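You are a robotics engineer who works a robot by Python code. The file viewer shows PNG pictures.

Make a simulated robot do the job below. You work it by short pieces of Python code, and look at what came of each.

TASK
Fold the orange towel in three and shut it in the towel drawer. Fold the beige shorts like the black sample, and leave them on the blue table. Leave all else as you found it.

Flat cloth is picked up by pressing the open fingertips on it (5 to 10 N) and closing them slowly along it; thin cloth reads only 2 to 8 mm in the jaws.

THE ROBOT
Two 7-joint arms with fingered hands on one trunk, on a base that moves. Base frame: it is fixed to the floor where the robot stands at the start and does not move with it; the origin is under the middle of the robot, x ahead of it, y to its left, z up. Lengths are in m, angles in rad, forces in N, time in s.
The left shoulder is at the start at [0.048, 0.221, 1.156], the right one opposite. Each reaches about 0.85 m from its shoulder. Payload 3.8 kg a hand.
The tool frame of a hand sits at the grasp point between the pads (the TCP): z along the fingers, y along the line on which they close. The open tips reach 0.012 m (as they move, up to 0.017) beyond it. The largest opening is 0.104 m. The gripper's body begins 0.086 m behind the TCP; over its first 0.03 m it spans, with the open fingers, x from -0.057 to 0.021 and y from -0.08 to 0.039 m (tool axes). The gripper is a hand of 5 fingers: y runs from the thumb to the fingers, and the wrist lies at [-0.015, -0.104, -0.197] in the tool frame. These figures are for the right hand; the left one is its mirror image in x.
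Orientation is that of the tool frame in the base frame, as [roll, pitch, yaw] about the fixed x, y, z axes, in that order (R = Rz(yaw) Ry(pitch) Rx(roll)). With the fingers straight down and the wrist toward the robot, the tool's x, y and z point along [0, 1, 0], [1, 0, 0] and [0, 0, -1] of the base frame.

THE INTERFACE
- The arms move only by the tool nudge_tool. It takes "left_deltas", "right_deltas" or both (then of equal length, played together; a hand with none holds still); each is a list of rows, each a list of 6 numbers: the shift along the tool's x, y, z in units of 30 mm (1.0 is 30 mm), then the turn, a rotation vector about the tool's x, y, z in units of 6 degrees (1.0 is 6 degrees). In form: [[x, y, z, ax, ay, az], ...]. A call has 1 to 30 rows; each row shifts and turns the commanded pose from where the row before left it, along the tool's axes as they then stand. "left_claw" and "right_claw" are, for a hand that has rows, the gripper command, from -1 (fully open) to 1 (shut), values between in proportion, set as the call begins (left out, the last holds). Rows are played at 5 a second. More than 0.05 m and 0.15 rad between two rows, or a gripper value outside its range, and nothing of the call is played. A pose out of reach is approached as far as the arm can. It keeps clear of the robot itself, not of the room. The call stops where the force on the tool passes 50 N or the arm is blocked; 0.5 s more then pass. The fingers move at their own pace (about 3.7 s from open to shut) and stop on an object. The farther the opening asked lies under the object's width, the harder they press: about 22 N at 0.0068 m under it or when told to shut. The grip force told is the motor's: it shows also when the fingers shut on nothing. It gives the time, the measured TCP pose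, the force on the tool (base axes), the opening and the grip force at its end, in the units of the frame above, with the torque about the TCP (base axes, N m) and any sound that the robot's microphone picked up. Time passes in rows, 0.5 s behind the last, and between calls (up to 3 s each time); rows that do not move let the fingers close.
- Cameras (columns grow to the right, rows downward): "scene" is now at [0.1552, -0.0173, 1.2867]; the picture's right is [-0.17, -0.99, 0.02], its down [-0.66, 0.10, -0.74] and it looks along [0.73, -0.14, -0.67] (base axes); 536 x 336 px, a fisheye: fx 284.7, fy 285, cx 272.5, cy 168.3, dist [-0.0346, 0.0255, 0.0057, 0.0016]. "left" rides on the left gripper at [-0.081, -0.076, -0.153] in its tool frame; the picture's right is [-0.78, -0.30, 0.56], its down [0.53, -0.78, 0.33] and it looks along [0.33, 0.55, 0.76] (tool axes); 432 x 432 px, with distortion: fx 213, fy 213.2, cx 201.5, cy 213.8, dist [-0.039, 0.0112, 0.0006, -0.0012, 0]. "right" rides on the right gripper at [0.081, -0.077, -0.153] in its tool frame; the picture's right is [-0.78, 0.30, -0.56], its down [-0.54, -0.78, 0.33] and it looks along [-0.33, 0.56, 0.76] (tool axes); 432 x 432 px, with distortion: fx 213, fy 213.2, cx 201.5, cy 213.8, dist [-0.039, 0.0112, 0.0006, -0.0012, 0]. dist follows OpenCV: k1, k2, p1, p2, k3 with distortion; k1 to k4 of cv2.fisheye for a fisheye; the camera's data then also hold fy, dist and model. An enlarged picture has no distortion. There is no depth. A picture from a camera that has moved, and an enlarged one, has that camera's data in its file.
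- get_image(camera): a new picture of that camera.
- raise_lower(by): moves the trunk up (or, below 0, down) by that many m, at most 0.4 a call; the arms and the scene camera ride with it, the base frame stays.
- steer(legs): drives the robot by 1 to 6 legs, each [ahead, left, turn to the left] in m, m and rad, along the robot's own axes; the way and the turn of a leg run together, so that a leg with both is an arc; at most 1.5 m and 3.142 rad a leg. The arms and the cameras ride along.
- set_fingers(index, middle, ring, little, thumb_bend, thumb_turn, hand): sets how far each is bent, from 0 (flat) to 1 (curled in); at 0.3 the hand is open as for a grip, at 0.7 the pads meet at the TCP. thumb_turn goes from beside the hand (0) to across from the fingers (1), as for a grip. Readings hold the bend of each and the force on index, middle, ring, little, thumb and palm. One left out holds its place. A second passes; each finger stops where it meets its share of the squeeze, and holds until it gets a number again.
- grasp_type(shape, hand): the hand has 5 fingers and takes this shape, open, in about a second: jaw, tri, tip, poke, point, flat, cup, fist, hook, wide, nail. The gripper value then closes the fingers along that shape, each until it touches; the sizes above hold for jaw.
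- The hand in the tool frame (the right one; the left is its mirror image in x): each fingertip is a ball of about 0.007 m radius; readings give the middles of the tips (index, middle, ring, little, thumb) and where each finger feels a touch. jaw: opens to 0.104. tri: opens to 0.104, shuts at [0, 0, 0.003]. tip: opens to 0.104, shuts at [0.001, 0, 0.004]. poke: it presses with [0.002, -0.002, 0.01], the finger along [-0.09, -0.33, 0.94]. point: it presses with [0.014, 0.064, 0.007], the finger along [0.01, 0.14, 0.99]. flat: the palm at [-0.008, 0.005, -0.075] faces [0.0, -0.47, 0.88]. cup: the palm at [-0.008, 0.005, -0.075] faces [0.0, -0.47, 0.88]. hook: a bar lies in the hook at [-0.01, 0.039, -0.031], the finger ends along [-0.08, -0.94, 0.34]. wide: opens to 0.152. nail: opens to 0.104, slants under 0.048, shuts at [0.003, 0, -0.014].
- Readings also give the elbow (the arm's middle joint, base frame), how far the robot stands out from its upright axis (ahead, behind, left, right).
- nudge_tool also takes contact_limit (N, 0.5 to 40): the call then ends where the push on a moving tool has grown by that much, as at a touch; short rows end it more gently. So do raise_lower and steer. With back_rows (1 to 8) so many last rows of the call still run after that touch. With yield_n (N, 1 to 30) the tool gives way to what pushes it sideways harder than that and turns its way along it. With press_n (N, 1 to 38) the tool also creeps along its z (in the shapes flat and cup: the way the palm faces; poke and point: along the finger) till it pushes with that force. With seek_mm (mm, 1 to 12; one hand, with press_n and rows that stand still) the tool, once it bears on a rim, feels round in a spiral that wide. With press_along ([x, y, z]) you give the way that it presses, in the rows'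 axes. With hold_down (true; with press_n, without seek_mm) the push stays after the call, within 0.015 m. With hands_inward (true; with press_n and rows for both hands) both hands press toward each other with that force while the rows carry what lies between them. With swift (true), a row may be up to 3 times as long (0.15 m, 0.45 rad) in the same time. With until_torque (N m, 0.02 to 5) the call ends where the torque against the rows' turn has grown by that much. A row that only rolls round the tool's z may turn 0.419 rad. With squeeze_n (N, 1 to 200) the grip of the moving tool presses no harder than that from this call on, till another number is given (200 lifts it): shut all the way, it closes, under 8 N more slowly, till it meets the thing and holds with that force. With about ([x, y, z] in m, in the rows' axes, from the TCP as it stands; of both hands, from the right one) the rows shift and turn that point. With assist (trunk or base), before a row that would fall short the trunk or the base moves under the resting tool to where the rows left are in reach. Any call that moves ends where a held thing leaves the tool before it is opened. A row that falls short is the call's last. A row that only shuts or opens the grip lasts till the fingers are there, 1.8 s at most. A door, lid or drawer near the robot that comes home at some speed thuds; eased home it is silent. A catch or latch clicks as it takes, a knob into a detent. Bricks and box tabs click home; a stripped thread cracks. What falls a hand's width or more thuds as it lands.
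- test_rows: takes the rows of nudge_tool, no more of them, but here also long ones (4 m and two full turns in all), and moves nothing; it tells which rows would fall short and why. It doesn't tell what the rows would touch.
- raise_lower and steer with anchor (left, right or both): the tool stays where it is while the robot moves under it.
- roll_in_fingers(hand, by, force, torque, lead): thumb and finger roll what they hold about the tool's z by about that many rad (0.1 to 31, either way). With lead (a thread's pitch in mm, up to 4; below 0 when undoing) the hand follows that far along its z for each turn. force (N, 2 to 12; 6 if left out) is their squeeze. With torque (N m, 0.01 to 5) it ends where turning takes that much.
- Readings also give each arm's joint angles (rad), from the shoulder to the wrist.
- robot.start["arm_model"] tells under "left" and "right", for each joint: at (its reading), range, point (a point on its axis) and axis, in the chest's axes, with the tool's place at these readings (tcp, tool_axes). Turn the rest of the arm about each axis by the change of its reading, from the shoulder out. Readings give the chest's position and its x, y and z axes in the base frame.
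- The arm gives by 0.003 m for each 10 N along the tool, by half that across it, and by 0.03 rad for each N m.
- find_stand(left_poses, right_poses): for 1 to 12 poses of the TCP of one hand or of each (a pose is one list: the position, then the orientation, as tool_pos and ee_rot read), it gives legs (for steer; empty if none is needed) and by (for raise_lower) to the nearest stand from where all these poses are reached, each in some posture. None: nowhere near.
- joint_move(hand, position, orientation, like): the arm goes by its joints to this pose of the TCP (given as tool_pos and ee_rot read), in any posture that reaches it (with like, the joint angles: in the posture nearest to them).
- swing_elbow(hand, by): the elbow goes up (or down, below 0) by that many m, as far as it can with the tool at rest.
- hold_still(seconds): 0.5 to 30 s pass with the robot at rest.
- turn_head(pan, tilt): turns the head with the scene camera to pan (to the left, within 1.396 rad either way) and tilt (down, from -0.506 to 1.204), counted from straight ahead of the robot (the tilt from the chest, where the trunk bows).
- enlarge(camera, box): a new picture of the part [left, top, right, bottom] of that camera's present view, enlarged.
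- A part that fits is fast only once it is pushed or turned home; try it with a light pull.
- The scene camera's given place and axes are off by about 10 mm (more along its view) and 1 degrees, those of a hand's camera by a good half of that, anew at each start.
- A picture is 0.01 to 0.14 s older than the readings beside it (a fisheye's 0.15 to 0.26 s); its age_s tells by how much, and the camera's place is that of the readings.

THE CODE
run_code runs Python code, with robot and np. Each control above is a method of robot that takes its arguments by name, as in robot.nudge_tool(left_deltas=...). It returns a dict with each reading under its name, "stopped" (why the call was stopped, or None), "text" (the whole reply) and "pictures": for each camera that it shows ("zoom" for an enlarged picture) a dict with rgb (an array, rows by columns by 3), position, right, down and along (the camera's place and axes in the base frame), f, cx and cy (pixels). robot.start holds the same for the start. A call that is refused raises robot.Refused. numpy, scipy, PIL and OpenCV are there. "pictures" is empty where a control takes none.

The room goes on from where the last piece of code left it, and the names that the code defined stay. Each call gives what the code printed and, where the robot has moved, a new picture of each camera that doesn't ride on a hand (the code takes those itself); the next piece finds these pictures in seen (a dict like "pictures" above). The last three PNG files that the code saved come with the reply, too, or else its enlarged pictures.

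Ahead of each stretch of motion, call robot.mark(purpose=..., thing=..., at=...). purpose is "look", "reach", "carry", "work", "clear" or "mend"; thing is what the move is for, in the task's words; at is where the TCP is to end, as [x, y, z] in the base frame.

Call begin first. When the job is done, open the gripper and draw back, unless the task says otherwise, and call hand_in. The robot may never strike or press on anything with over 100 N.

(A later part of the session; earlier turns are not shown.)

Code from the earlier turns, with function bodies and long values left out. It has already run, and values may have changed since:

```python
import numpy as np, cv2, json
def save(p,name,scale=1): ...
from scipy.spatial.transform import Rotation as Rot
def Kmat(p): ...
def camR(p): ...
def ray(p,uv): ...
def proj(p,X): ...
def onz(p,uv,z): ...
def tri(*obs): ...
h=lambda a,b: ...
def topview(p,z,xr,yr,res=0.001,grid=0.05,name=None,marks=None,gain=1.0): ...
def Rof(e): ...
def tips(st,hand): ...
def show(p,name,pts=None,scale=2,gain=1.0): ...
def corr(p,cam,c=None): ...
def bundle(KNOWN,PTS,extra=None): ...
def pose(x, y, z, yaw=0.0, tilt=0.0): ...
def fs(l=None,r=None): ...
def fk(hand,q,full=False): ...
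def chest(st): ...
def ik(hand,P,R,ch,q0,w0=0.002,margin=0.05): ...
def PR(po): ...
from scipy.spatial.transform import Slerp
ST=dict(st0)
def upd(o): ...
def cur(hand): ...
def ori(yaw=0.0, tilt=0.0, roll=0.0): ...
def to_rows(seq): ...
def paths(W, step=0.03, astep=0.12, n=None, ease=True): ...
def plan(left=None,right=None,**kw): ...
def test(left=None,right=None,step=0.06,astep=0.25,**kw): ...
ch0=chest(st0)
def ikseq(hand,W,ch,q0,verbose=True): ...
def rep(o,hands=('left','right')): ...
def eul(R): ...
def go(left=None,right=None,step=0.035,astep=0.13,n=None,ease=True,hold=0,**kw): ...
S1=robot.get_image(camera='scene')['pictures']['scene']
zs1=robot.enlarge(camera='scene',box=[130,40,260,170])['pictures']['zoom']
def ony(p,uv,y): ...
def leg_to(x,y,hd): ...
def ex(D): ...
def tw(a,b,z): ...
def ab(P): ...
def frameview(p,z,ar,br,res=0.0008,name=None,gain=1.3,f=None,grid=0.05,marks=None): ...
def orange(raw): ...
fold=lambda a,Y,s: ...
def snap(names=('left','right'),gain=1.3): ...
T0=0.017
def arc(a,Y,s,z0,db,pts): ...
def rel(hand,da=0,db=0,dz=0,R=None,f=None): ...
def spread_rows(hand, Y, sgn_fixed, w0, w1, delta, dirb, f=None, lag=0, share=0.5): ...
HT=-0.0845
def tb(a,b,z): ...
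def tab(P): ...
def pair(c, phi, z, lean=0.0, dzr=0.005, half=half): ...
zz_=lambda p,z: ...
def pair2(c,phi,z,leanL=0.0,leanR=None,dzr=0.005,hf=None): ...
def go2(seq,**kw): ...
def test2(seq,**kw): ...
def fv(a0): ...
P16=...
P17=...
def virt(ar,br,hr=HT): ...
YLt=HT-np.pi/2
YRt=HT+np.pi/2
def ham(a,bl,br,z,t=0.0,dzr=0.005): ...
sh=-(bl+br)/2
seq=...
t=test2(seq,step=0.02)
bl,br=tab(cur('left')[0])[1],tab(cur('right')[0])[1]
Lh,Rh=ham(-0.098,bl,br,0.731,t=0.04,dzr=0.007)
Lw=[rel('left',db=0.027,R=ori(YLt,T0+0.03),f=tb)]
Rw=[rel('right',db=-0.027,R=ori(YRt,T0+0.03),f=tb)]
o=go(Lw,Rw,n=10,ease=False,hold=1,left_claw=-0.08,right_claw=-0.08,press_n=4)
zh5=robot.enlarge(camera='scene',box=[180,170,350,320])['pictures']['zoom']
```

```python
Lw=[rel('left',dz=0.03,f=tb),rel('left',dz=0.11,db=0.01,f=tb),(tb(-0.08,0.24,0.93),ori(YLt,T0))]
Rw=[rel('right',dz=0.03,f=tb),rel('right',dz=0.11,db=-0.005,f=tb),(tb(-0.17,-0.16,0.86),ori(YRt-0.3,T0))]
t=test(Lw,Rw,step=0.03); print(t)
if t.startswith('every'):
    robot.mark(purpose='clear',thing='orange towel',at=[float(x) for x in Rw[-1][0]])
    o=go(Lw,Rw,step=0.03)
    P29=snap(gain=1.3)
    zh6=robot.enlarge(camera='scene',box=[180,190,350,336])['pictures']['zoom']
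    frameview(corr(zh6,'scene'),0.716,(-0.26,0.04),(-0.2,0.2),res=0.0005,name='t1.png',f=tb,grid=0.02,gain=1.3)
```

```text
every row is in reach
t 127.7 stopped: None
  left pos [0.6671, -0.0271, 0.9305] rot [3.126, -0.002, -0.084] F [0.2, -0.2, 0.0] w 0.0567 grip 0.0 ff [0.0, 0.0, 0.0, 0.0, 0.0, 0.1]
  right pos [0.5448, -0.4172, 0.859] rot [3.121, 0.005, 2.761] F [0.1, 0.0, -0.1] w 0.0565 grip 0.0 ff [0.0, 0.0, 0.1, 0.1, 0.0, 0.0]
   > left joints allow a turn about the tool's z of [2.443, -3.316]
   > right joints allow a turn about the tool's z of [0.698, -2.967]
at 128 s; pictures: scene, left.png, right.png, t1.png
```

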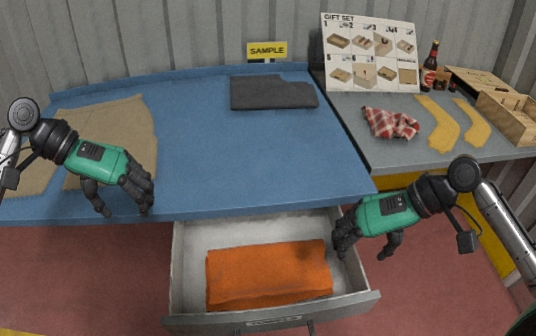

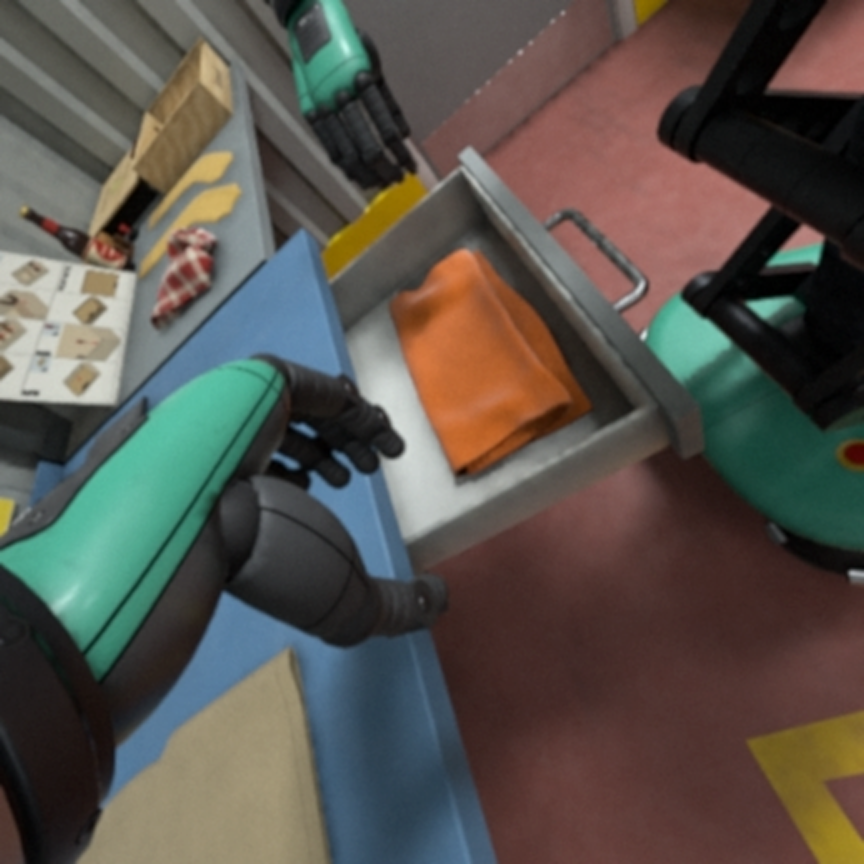

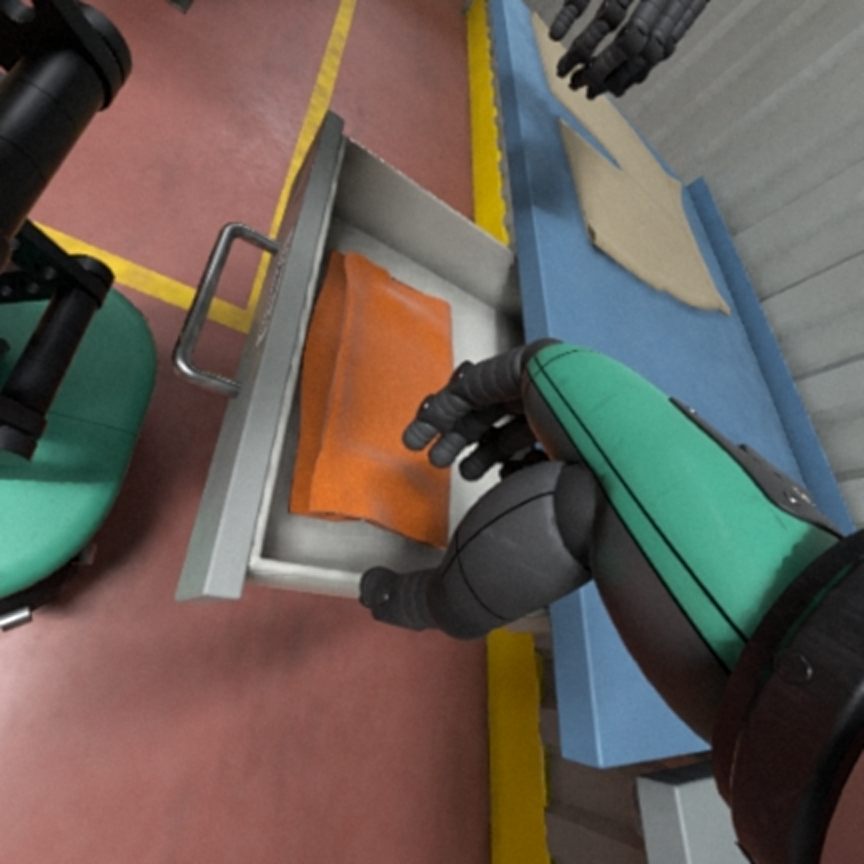

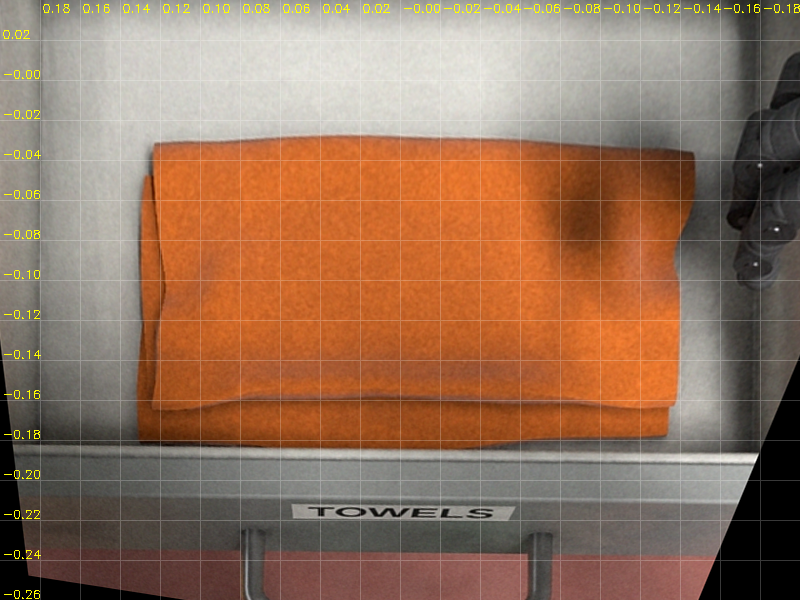

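```python
SH=HT+0.045
def fold1(far):
    YLs,YRs=SH-np.pi/2,SH+np.pi/2
    out=[]
    for db,z,lean in ((0,0.87,0),(0,0.833,0),(-0.10,0.97,0.2),(-0.23,1.12,0.25),(-0.08,0.97,0.35),(0.05,0.848,0.5)):
        pf=tb(0.505,0.569+db,z); pn=tb(0.128,0.551+db,z)
        pl,pr_=(pf,pn) if far=='left' else (pn,pf)
        out.append(((pl,ori(YLs,T0+lean)),(pr_,ori(YRs,T0-lean))))
    return out
def fold2():
    return [((tb(a,0.60,z),ori(SH,T0+t)),(tb(a,0.375,z),ori(SH,T0+t))) for a,z,t in ((0.285,0.87,0),(0.285,0.838,0),(0.38,1.03,0.2),(0.20,0.852,0.5))]
def vch(ar,br,hr):
    Rz=Rot.from_euler('z',hr).as_matrix(); return Rz@ch0[0]+tb(ar,br,0),Rz@ch0[1]
q_nom=np.array([1.1,0.5,-0.9,1.5,1.2,-1.3,-0.5])
def score(seq,ch):
    worst=0; 
    for i,hd in enumerate(('left','right')):
        q=q_nom
        for s_ in seq:
            q,e,pts=ik(hd,s_[i][0],s_[i][1],ch,q,margin=0.12); worst=max(worst,e)
            if q[3]<0.6: worst=max(worst,0.002)
    return worst
import itertools,time
t0=time.time()
for far,hs in (('left',(-0.35,-0.6)),('right',(0.35,0.6))):
    for hh in hs:
        for ar in (-0.17,-0.22):
            print(far,hh,ar,[(br,round(score(fold1(far),vch(ar,br,HT+hh)),3),round(score(fold2(),vch(ar,br,HT+hh)),3)) for br in (0.38,0.48,0.58)],round(time.time()-t0))
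```

```text
left -0.35 -0.17 [(0.38, np.float64(0.07), np.float64(0.065)), (0.48, np.float64(0.005), np.float64(0.059)), (0.58, np.float64(0.012), np.float64(0.021))] 2
left -0.35 -0.22 [(0.38, np.float64(0.078), np.float64(0.054)), (0.48, np.float64(0.021), np.float64(0.049)), (0.58, np.float64(0.042), np.float64(0.01))] 4
left -0.6 -0.17 [(0.38, np.float64(0.11), np.float64(0.06)), (0.48, np.float64(0.049), np.float64(0.068)), (0.58, np.float64(0.0), np.float64(0.041))] 5
left -0.6 -0.22 [(0.38, np.float64(0.123), np.float64(0.056)), (0.48, np.float64(0.062), np.float64(0.065)), (0.58, np.float64(0.006), np.float64(0.036))] 7
right 0.35 -0.17 [(0.38, np.float64(0.065), np.float64(0.022)), (0.48, np.float64(0.028), np.float64(0.06)), (0.58, 0.002, np.float64(0.064))] 9
right 0.35 -0.22 [(0.38, np.float64(0.093), np.float64(0.011)), (0.48, np.float64(0.057), np.float64(0.05)), (0.58, np.float64(0.029), np.float64(0.053))] 12
right 0.6 -0.17 [(0.38, np.float64(0.027), np.float64(0.042)), (0.48, np.float64(0.0), np.float64(0.069)), (0.58, np.float64(0.041), np.float64(0.059))] 13
right 0.6 -0.22 [(0.38, np.float64(0.054), np.float64(0.038)), (0.48, np.float64(0.02), np.float64(0.066)), (0.58, np.float64(0.057), np.float64(0.055))] 15
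at 128 s; pictures: none, as the robot has not moved
```

```python
def vtest(seq,ar,br,hr,pre=None,**kw):
    v=virt(ar,br,hr); s2=[(v(*l),v(*r)) for l,r in seq]
    if pre: s2=pre+s2
    return test2(s2,**kw)
for far,hh,ar,br in (('left',-0.6,-0.19,0.58),('left',-0.6,-0.21,0.61),('left',-0.75,-0.21,0.62),('right',0.6,-0.19,0.47),('right',0.75,-0.2,0.43),('right',0.75,-0.21,0.47)):
    print(far,hh,ar,br,round(score(fold1(far),vch(ar,br,HT+hh)),3),vtest(fold1(far),ar,br,HT+hh,step=0.06,astep=0.3)[:330])
for ar in (-0.28,-0.33,-0.38):
    print('fold2',ar,round(score(fold2(),vch(ar,0.49,HT)),3),vtest(fold2(),ar,0.49,HT,step=0.06,astep=0.3)[:300])
for ar,br in ((-0.66,0.33),(-0.64,0.3),(-0.62,0.25)):
    v=virt(ar,br)
    Rw=[v(tb(-0.30,0.125,0.80),ori(HT+0.5,0.3)),v(tb(-0.275,0.13,0.745),ori(HT,0.6)),v(tb(-0.15,0.13,0.74),ori(HT,0.95)),v(tb(0.005,0.13,0.735),ori(HT,1.15))]
    print('push',ar,br,test(right=Rw,step=0.03,astep=0.2)[:250])
```

```text
left -0.6 -0.19 0.58 0.0 every row is in reach
left -0.6 -0.21 0.61 0.008 left hand would fall short: row 13, 14 (row 13: the arm is stretched; short by 0.012 m and 0.0 rad; another posture of the arm reaches the last pose; with assist the robot looks for a place from which the rows are in reach)
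left -0.75 -0.21 0.62 0.007 every row is in reach
right 0.6 -0.19 0.47 0.005 left hand would fall short: row 13 (row 13: the arm would meet the other arm; short by 0.022 m and 0.017 rad; another posture of the arm reaches the last pose; with assist the robot looks for a place from which the rows are in reach)
right hand would fall short: row 20 (row 20: the arm is stretched; short by 0.018 m and 0.017 ra
right 0.75 -0.2 0.43 0.003 right hand would fall short: row 21 (row 21: the arm is stretched; short by 0.011 m and 0.0 rad; the last pose is in reach with the trunk moved by -0.15 m; with assist the robot looks for a place from which the rows are in reach)
right 0.75 -0.21 0.47 0.012 left hand would fall short: row 13, 14, 15 (row 13: the arm would meet the other arm; short by 0.029 m and 0.0 rad; another posture of the arm reaches the last pose; with assist the robot looks for a place from which the rows are in reach)
fold2 -0.28 0.0 every row is in reach
fold2 -0.33 0.0 every row is in reach
fold2 -0.38 0.0 every row is in reach
push -0.66 0.33 every row is in reach
push -0.64 0.3 every row is in reach
push -0.62 0.25 right hand would fall short: row 4, 5 (row 4: joint 4 at its end (1 is at the shoulder); short by 0.022 m and 0.209 rad; another posture of the arm reaches the last pose; with assist the robot looks for a place from which the rows are in reach)
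at 128 s; pictures: scene
```

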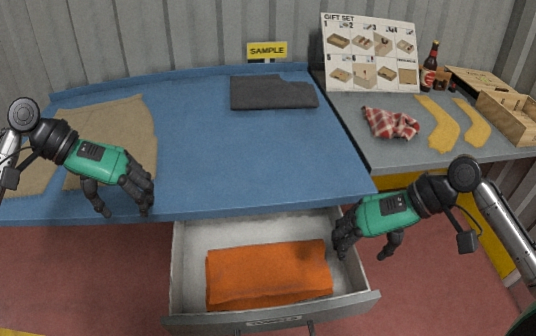

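```python
pr=tb(-0.66,0.335,0)
robot.mark(purpose='reach',thing='towel drawer',at=[float(x) for x in tb(-0.275,0.13,0.745)])
o=rep(robot.steer(legs=[leg_to(pr[0],pr[1],HT)]))
print(tab(ST['robot x, y, heading']),ST['robot x, y, heading'],tab(cur('right')[0]))
Rw=[(tb(-0.305,0.125,0.81),ori(HT+0.5,0.3)),(tb(-0.28,0.13,0.745),ori(HT,0.65))]
push=[(tb(-0.15,0.13,0.74),ori(HT,0.98)),(tb(-0.03,0.13,0.735),ori(HT,1.15)),(tb(0.008,0.13,0.735),ori(HT,1.15))]
t=test(right=Rw+push,step=0.03,astep=0.15); print(t)
if t.startswith('every'):
    o=go(right=Rw,step=0.025,right_claw=0.85)
    P30=snap(gain=1.4)
    print(tab(tips(ST,'right')),tips(ST,'right')[:,2])
```

```text
t 130.6 stopped: None
  left pos [0.5562, 0.2667, 0.9306] rot [3.126, -0.002, -0.086] F [0.1, 0.1, -0.1] w 0.0567 grip 0.1 ff [0.0, 0.0, 0.1, 0.1, 0.1, 0.0]
  right pos [0.4325, -0.1227, 0.8595] rot [3.129, 0.003, 2.759] F [0.0, -0.3, -0.2] w 0.0565 grip 0.1 ff [0.0, 0.0, 0.0, 0.0, 0.0, 0.0]
[-0.6617  0.3411] [0.0964, 0.1237, -0.085] [-0.3061  0.1239]
every row is in reach
t 133.4 stopped: None
  right pos [0.4596, -0.1192, 0.745] rot [2.491, 0.002, 1.489] F [0.2, 0.0, 0.1] w 0.0084 grip 0.0 ff [0.0, 0.1, 0.0, 0.0, 0.0, 0.0]
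   > right joints allow a turn about the tool's z of [0.175, -1.396]
[[-0.2679  0.1359]
 [-0.2688  0.1184]
 [-0.2696  0.1029]
 [-0.2751  0.0865]
 [-0.2858  0.1303]] [0.7488 0.7496 0.7524 0.7629 0.7357]
at 133 s; pictures: scene, left.png, right.png
```

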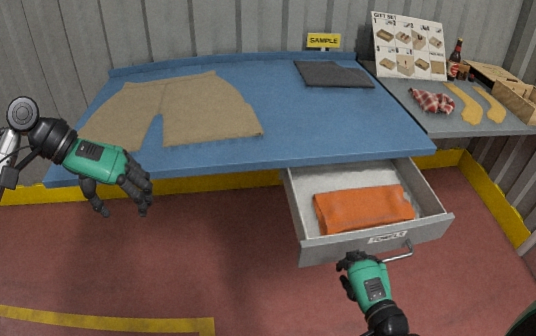

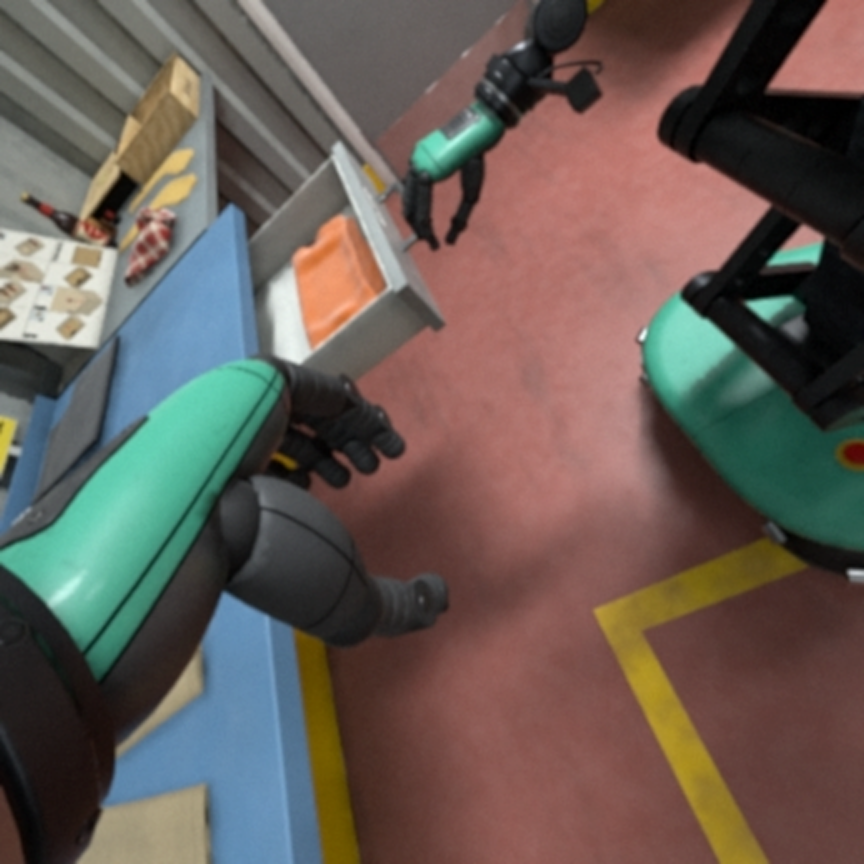

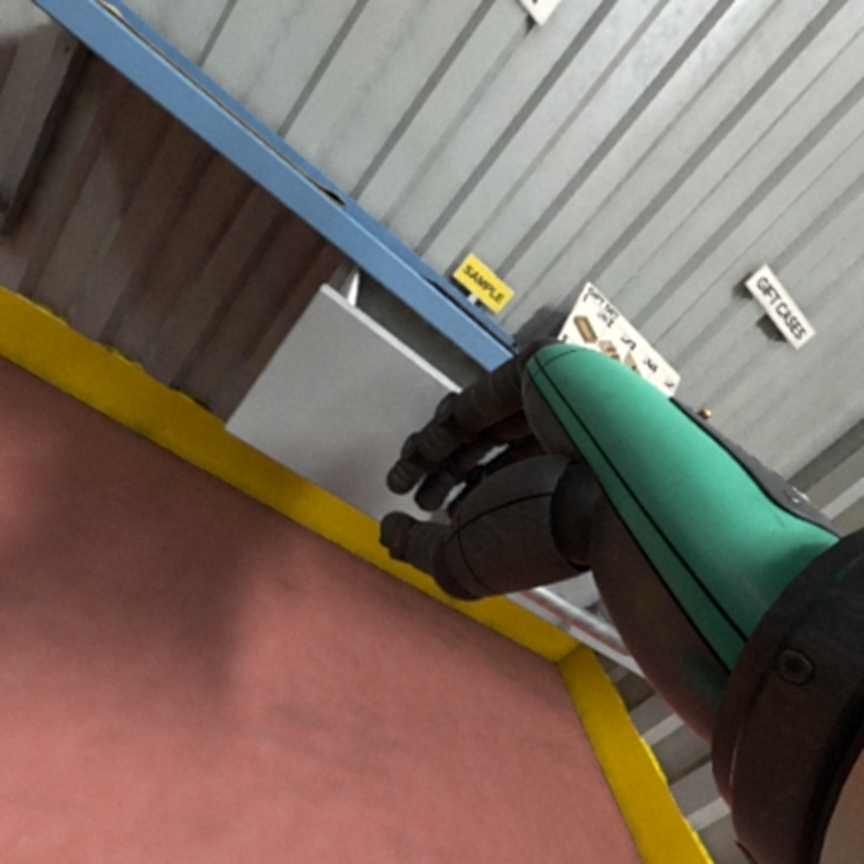

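```python
robot.mark(purpose='work',thing='towel drawer',at=[float(x) for x in tb(-0.003,0.135,0.735)])
o=go(right=[(tb(-0.262,0.134,0.745),ori(HT,0.7)),(tb(-0.15,0.135,0.74),ori(HT,0.98)),(tb(-0.03,0.135,0.735),ori(HT,1.15))],step=0.014)
o=go(right=[(tb(0.008,0.135,0.735),ori(HT,1.15))],n=8,ease=False,contact_limit=8)
print(tab(cur('right')[0]),tab(tips(ST,'right')))
P31=snap(gain=1.4)
```

```text
t 137.6 stopped: None
  right pos [0.7072, -0.1355, 0.7347] rot [1.991, -0.002, 1.485] F [-2.2, -0.5, -0.3] w 0.008 grip 0.1 ff [1.6, 0.4, 0.0, 0.0, 0.1, 0.0]
   > right_touch [[0.0023, 0.0118, 0.0127], [-0.0106, 0.0142, 0.0109], None, None, None]
   > right joints allow a turn about the tool's z of [0.873, -2.443]
t 139.7 stopped: None
  right pos [0.7441, -0.1386, 0.7348] rot [1.989, 0.0, 1.485] F [-8.5, -0.1, 2.0] w 0.0095 grip 0.0 ff [5.3, 3.2, 0.0, 0.0, 0.0, 0.0]
   > right_touch [[0.0025, 0.009, 0.0108], [-0.0075, 0.014, 0.0077], None, None, None]
   > right joints allow a turn about the tool's z of [1.047, -2.618]
   > heard thud
[0.0058 0.1344] [[0.0116 0.1401]
 [0.012  0.1232]
 [0.0107 0.1076]
 [0.0008 0.0912]
 [0.0033 0.1339]]
at 140 s; pictures: scene, left.png, right.png
```

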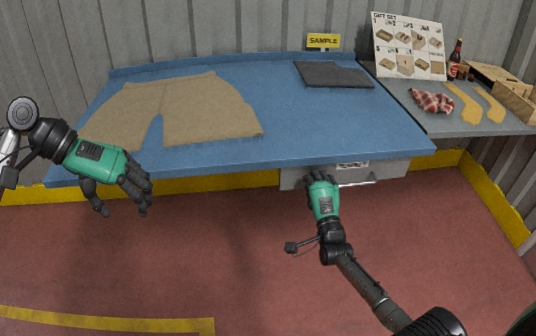

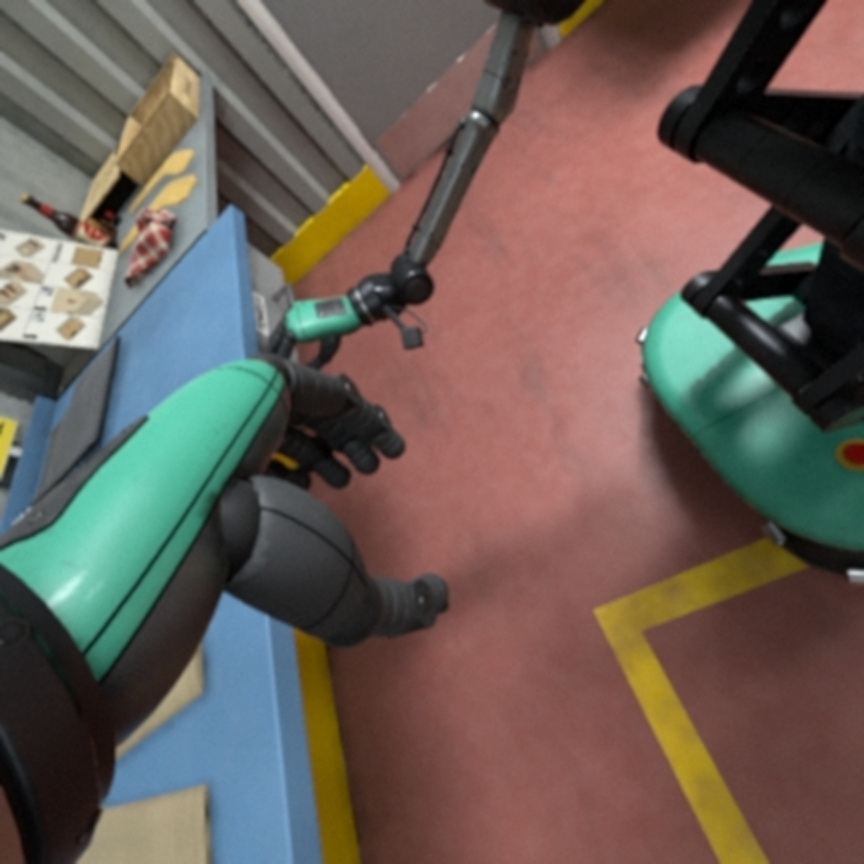

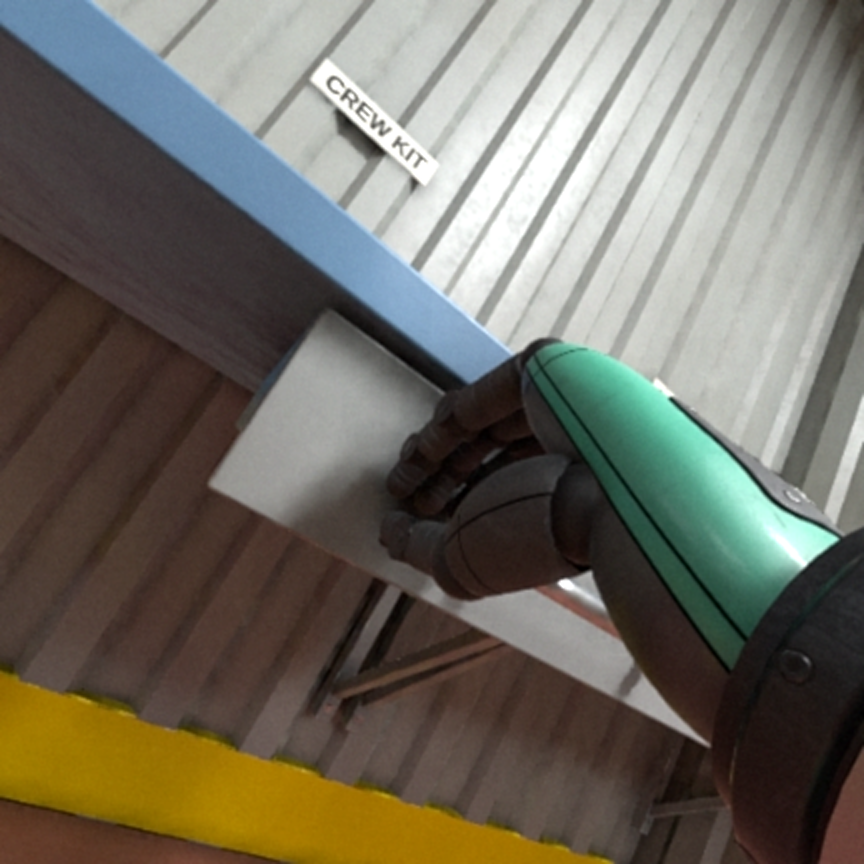

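```python
zs=robot.enlarge(camera='scene',box=[70,50,275,175])['pictures']['zoom']
frameview(corr(zs,'scene'),0.821,(0.0,0.7),(0.15,0.95),res=0.0008,name='t0.png',f=tb,grid=0.05,gain=1.4)
frameview(corr(zs1,'scene'),0.821,(0.0,0.7),(0.15,0.95),res=0.0008,name='t1.png',f=tb,grid=0.05,gain=1.4)
frameview(corr(S1,'scene'),0.821,(0.0,0.7),(0.15,0.95),res=0.0008,name='t2.png',f=tb,grid=0.05,gain=1.4);
```

```text
at 140 s; pictures: t0.png, t1.png, t2.png
```

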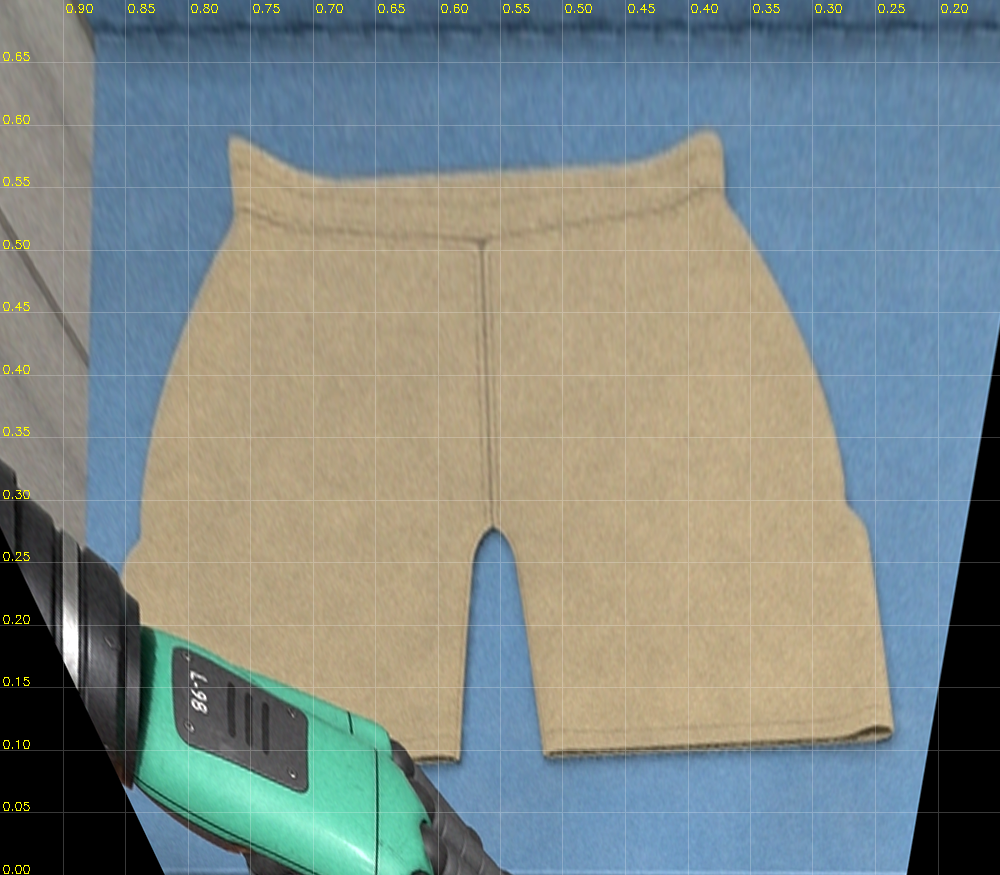

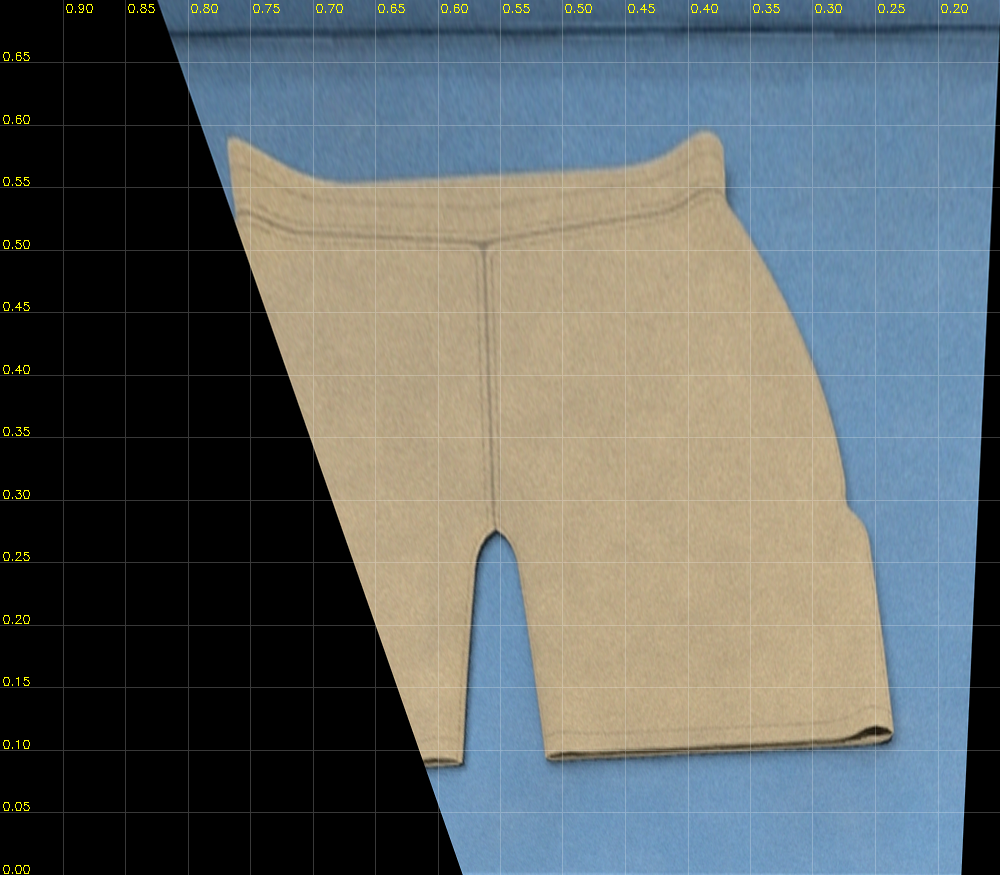

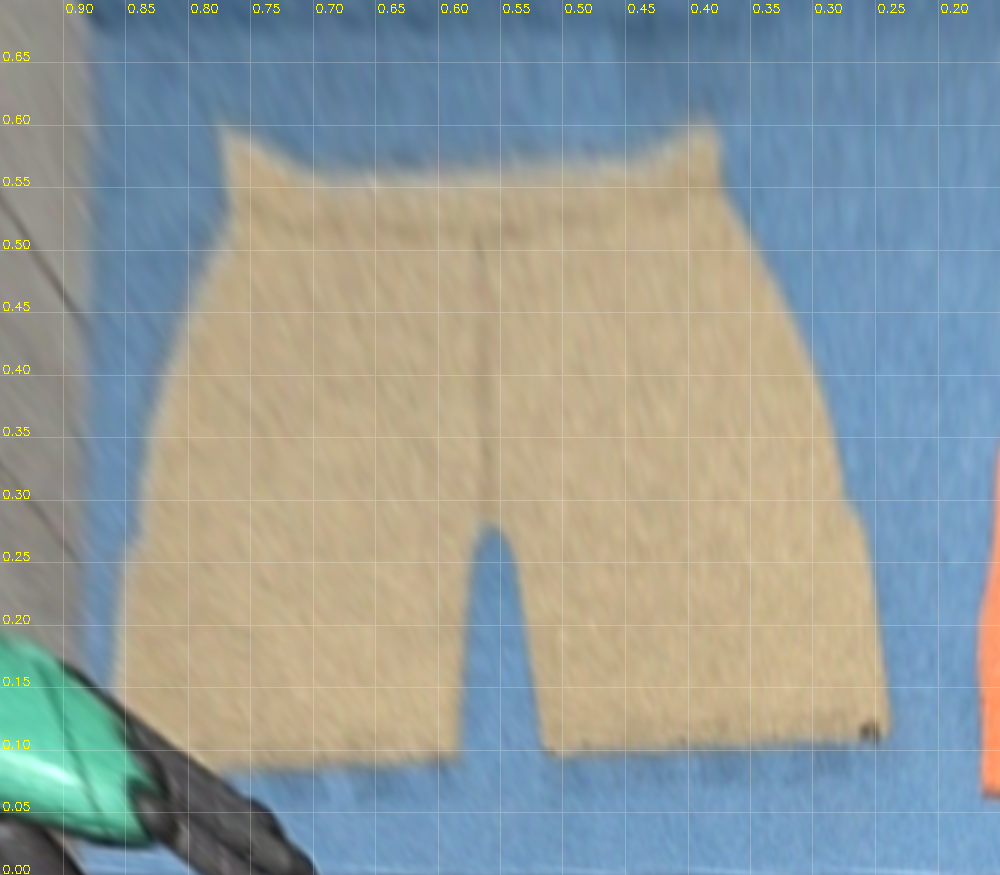

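```python
SH=HT+0.04; SO=tb(0.277,0.5545,0)[:2]; SU=np.array([np.cos(SH),np.sin(SH)]); SV=np.array([-np.sin(SH),np.cos(SH)])
def sf(u,v,z): return np.r_[SO+u*SU+v*SV,z]
def suv(P): P=np.array(P)[...,:2]-SO; return np.stack([P@SU,P@SV],-1)
YLs,YRs=SH-np.pi/2,SH+np.pi/2
STAND=(-0.195,0.58,HT-0.62)
v=virt(*STAND)
Lh=v(sf(0.225,0.01,0.91),ori(YLs,T0)); Rh=v(sf(-0.155,-0.01,0.91),ori(YRs,T0))
Rw=[(tb(-0.05,0.14,0.745),ori(HT,1.1)),(tb(-0.14,0.18,0.83),ori(HT+0.4,0.6)),(tb(-0.28,0.33,0.90),ori(HT+1.4,0.1)),Rh]
l0=cur('left'); 
Lw=[(l0[0]*(1-k)+Lh[0]*k,Slerp([0,1],Rot.from_matrix([l0[1],Lh[1]]))([k]).as_matrix()[0]) for k in (0.1,0.35,0.7)]+[Lh]
print(tab(Lh[0]),tab(Rh[0]))
def f1(dv,z,lean,dzr=0.005,uf=0.232,un=-0.155): return (sf(uf,dv,z),ori(YLs,T0+lean)),(sf(un,dv,z+dzr),ori(YRs,T0-lean))
seq=[f1(0,0.833,0),f1(-0.10,0.97,0.2),f1(-0.23,1.12,0.25),f1(-0.08,0.97,0.35),f1(0.05,0.848,0.5)]
print(test(Lw,Rw,step=0.04,astep=0.2))
print(test(Lw+[v(*s_[0]) for s_ in seq],Rw+[v(*s_[1]) for s_ in seq],step=0.07,astep=0.3))
print(robot.find_stand(left_poses=[list(map(float,s_[0][0]))+eul(s_[0][1]) for s_ in seq],right_poses=[list(map(float,s_[1][0]))+eul(s_[1][1]) for s_ in seq])['text'])
pr=tb(STAND[0],STAND[1],0); print(leg_to(pr[0],pr[1],STAND[2]))
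```

```text
[-0.0909  0.7398] [-0.379   0.4912]
every row is in reach
every row is in reach
legs: [[0.525, 0.375, 0.0], [0.0, 0.0, -1.047]]
by: -0.1
[0.3774081231061752, 0.37628838748220467, -0.6195]
at 140 s; pictures: scene
```

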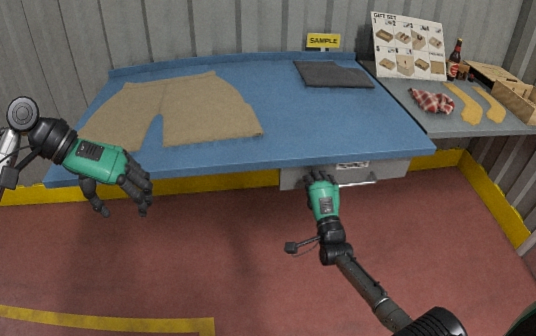

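```python
def relpt(p,uv,y,rob):
    Rz=Rot.from_euler('z',rob[2]).as_matrix(); o=Rz.T@(p['position']-[rob[0],rob[1],0]); dd=Rz.T@ray(p,uv)
    return o+dd*(y-o[1])/dd[1]
c17=corr(P17['left'],'left'); rob=[0.4431,-0.3484,-0.08]
for nm,uv,y in (('knee R front',(80,398),-0.115),('knee R ctr',(75,375),-0.115),('knee L front',(218,240),0.115),('knee L ctr',(203,212),0.115),('linkL low',(185,255),0.10),('linkL up',(0,75),0.10),('linkL up2',(0,40),0.11),('plate tip',(250,120),0.13)):
    print(nm,relpt(c17,h(*uv),y,rob))
c16=corr(P16['left'],'left')
for nm,uv,y in (('knee R',(188,325),-0.115),('knee L',(300,210),0.115),('linkL top',(160,85),0.11),('linkR top',(80,215),-0.11),('platform L',(170,62),0.15),('platform R',(18,252),-0.15)):
    print(nm,relpt(c16,h(*uv),y,rob))
```

```text
knee R front [ 0.1565 -0.115   0.7416]
knee R ctr [ 0.127  -0.115   0.7352]
knee L front [0.1606 0.115  0.7427]
knee L ctr [0.1269 0.115  0.7393]
linkL low [0.1756 0.1    0.773 ]
linkL up [0.0512 0.1    0.8511]
linkL up2 [0.0248 0.11   0.8464]
plate tip [-0.2016  0.13    0.4721]
knee R [ 0.1298 -0.115   0.7419]
knee L [0.1141 0.115  0.7292]
linkL top [0.0615 0.11   0.9049]
linkR top [-0.0114 -0.11    0.8582]
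platform L [0.132  0.15   0.9418]
platform R [ 0.0544 -0.15    0.9184]
at 140 s; pictures: none, as the robot has not moved
```

```python
def vch2(ar,br,hr,by):
    Rz=Rot.from_euler('z',hr).as_matrix(); tl_=0.1315-0.93*by
    return Rz@np.array([0.008-0.26*by,0,1.161+by])+tb(ar,br,0),Rz@Rot.from_euler('y',tl_).as_matrix()
seq=[f1(0,0.833,0,uf=0.228),f1(-0.10,0.97,0.2,uf=0.228),f1(-0.22,1.115,0.25,uf=0.228),f1(-0.08,0.97,0.35,uf=0.228),f1(0.05,0.848,0.45,uf=0.228)]
for by in (0,-0.06):
  for hh in (-0.62,-0.8):
    print(by,hh,[(br,round(float(score(seq,vch2(-0.22,br,HT+hh,by))),3)) for br in (0.56,0.59,0.62,0.65)])
for hh,br in ((-0.62,0.59),(-0.8,0.62),(-0.8,0.65),(-0.7,0.61)):
    v=virt(-0.22,br,HT+hh); print(hh,br,test(Lw+[v(*s_[0]) for s_ in seq],Rw+[v(*s_[1]) for s_ in seq],step=0.07,astep=0.3)[:200])
```

```text
0 -0.62 [(0.56, 0.008), (0.59, 0.03), (0.62, 0.027), (0.65, 0.027)]
0 -0.8 [(0.56, 0.042), (0.59, 0.026), (0.62, 0.011), (0.65, 0.003)]
-0.06 -0.62 [(0.56, 0.011), (0.59, 0.01), (0.62, 0.039), (0.65, 0.04)]
-0.06 -0.8 [(0.56, 0.047), (0.59, 0.03), (0.62, 0.013), (0.65, 0.003)]
-0.62 0.59 left hand would fall short: row 16, 17 (row 16: the arm is stretched; short by 0.008 m and 0.0 rad; another posture of the arm reaches the last pose; with assist the robot looks for a place from which
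-0.8 0.62 every row is in reach
-0.8 0.65 left hand would fall short: row 17 (row 17: the arm is stretched; short by 0.006 m and 0.0 rad; another posture of the arm reaches the last pose; with assist the robot looks for a place from which the
-0.7 0.61 left hand would fall short: row 17 (row 17: the arm is stretched; short by 0.014 m and 0.017 rad; another posture of the arm reaches the last pose; with assist the robot looks for a place from which t
at 140 s; pictures: scene
```

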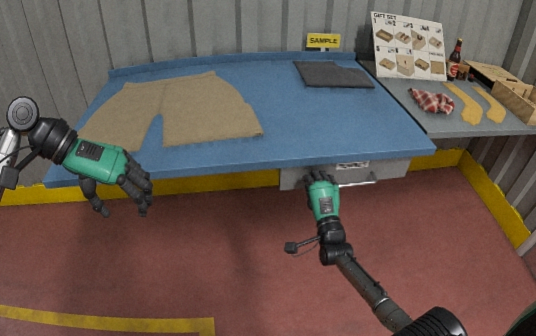

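```python
STAND=(-0.22,0.62,HT-0.8); v=virt(*STAND)
Lh=v(sf(0.22,0.015,0.91),ori(YLs,T0)); Rh=v(sf(-0.155,-0.02,0.91),ori(YRs,T0))
Rw=[(tb(-0.05,0.14,0.745),ori(HT,1.1)),(tb(-0.14,0.18,0.83),ori(HT+0.4,0.6)),(tb(-0.28,0.33,0.90),ori(HT+1.4,0.1)),Rh]
l0=cur('left')
Lw=[(l0[0]*(1-k)+Lh[0]*k,Slerp([0,1],Rot.from_matrix([l0[1],Lh[1]]))([k]).as_matrix()[0]) for k in (0.1,0.35,0.7)]+[Lh]
t=test(Lw,Rw,step=0.04,astep=0.135); print(t,len(plan(Lw,Rw,step=0.04,astep=0.135)['left_deltas']))
if t.startswith('every'):
    robot.mark(purpose='reach',thing='beige shorts',at=[float(x) for x in sf(0.228,0,0.833)])
    o=go(Lw,Rw,step=0.04,astep=0.135,left_claw=0.04,right_claw=-1)
    pr=tb(STAND[0],STAND[1],0)
    o=rep(robot.steer(legs=[leg_to(pr[0],pr[1],STAND[2])]))
    print(tab(ST['robot x, y, heading']),ST['robot x, y, heading'],suv(cur('left')[0]),suv(cur('right')[0]))
    P32=snap(gain=1.3)
```

```text
every row is in reach 23
t 144.9 stopped: None
  left pos [0.6659, 0.5613, 0.9099] rot [3.131, -0.002, 0.756] F [0.2, -0.5, 0.1] w 0.0498 grip 0.0 ff [0.1, 0.1, 0.1, 0.0, 0.1, 0.1]
  right pos [0.419, 0.279, 0.9099] rot [3.122, -0.003, -2.388] F [-0.4, -0.4, 0.3] w 0.0964 grip 0.0 ff [0.0, 0.0, 0.0, 0.1, 0.1, 0.0]
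   > left joints allow a turn about the tool's z of [0.873, -3.665]
   > right joints allow a turn about the tool's z of [2.269, -1.047]
t 148.6 stopped: None
  left pos [1.2752, 0.2849, 0.9093] rot [3.13, -0.002, -0.03] F [0.1, -0.1, -0.1] w 0.0498 grip 0.1 ff [0.1, 0.0, 0.0, 0.1, 0.0, 0.0]
  right pos [0.9016, 0.2594, 0.9092] rot [3.122, -0.005, 3.11] F [0.0, -0.2, 0.2] w 0.0964 grip 0.0 ff [0.0, 0.0, 0.0, 0.0, 0.0, 0.1]
[-0.2173  0.6332] [0.5639, 0.3773, -0.873] [0.2239 0.0378] [-0.1482 -0.0043]
at 150 s; pictures: scene, left.png, right.png
```

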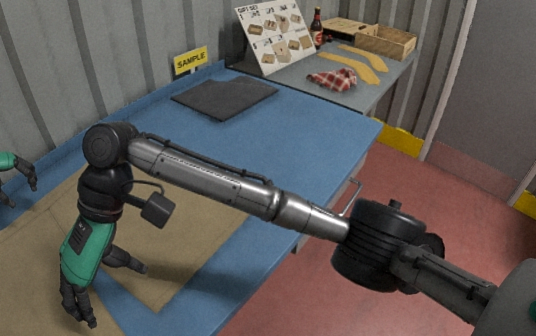

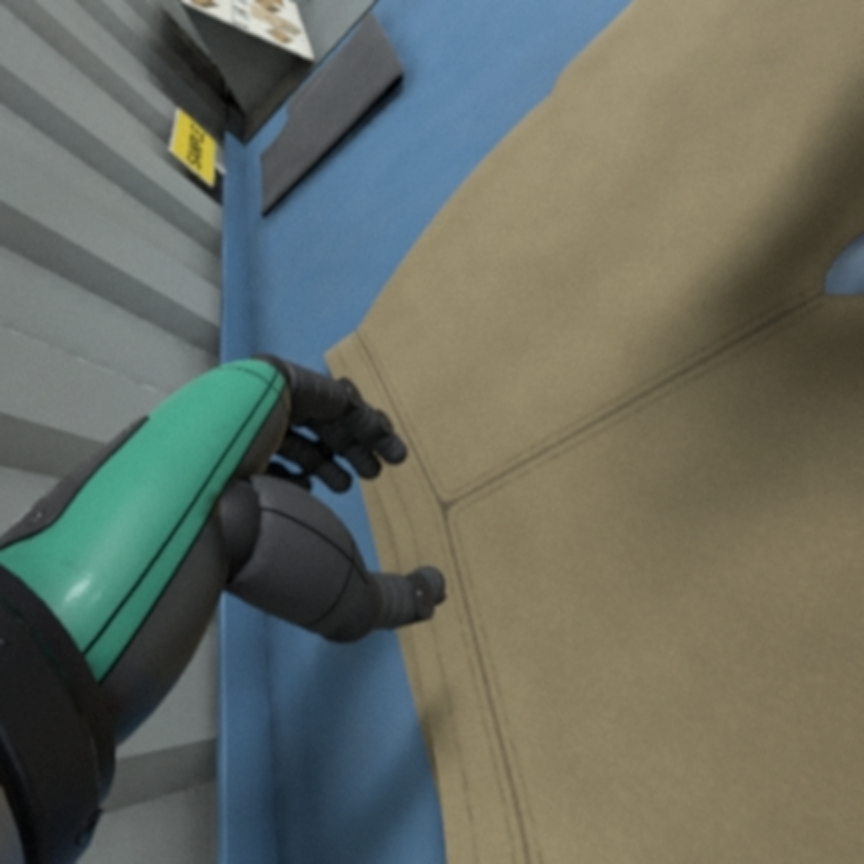

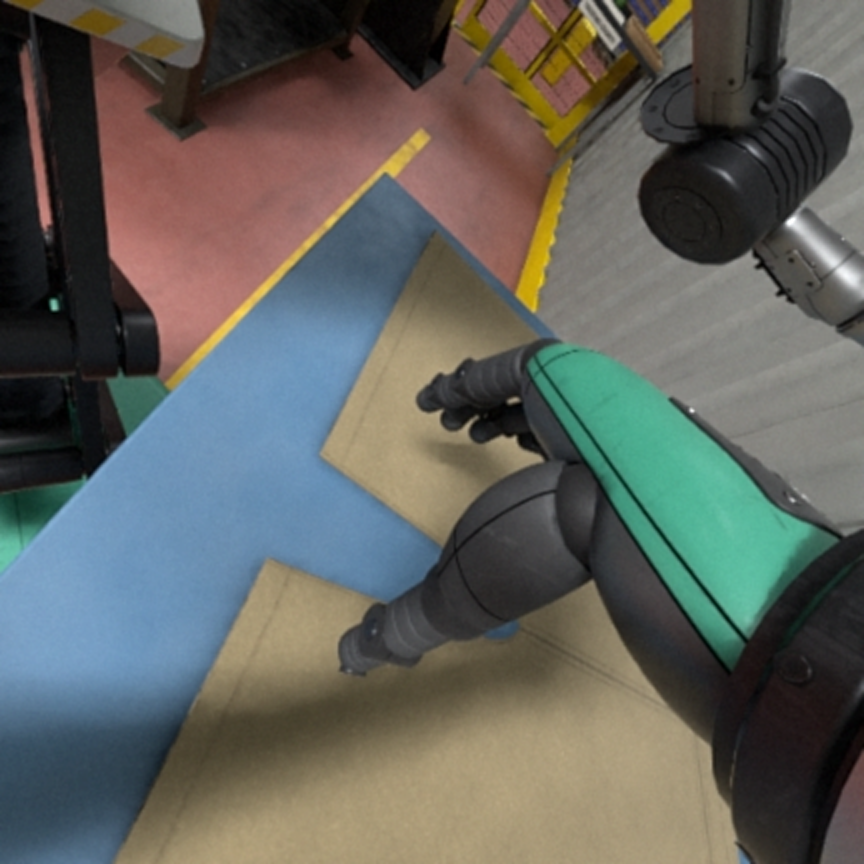

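```python
frameview(corr(P32['left'],'left'),0.821,(-0.05,0.33),(-0.25,0.2),res=0.0006,name='t0.png',f=sf,grid=0.05,gain=1.4,marks=[sf(0.228,0,0)])
frameview(corr(P32['right'],'right'),0.821,(-0.25,0.1),(-0.2,0.35),res=0.0006,name='t1.png',f=sf,grid=0.05,gain=1.4,marks=[sf(-0.155,0,0)])
zz=robot.enlarge(camera='left',box=[110,0,220,115])['pictures']['zoom']; show(zz,'a.png',gain=2.5)
```

```text
at 152 s; pictures: t0.png, t1.png, a.png
```

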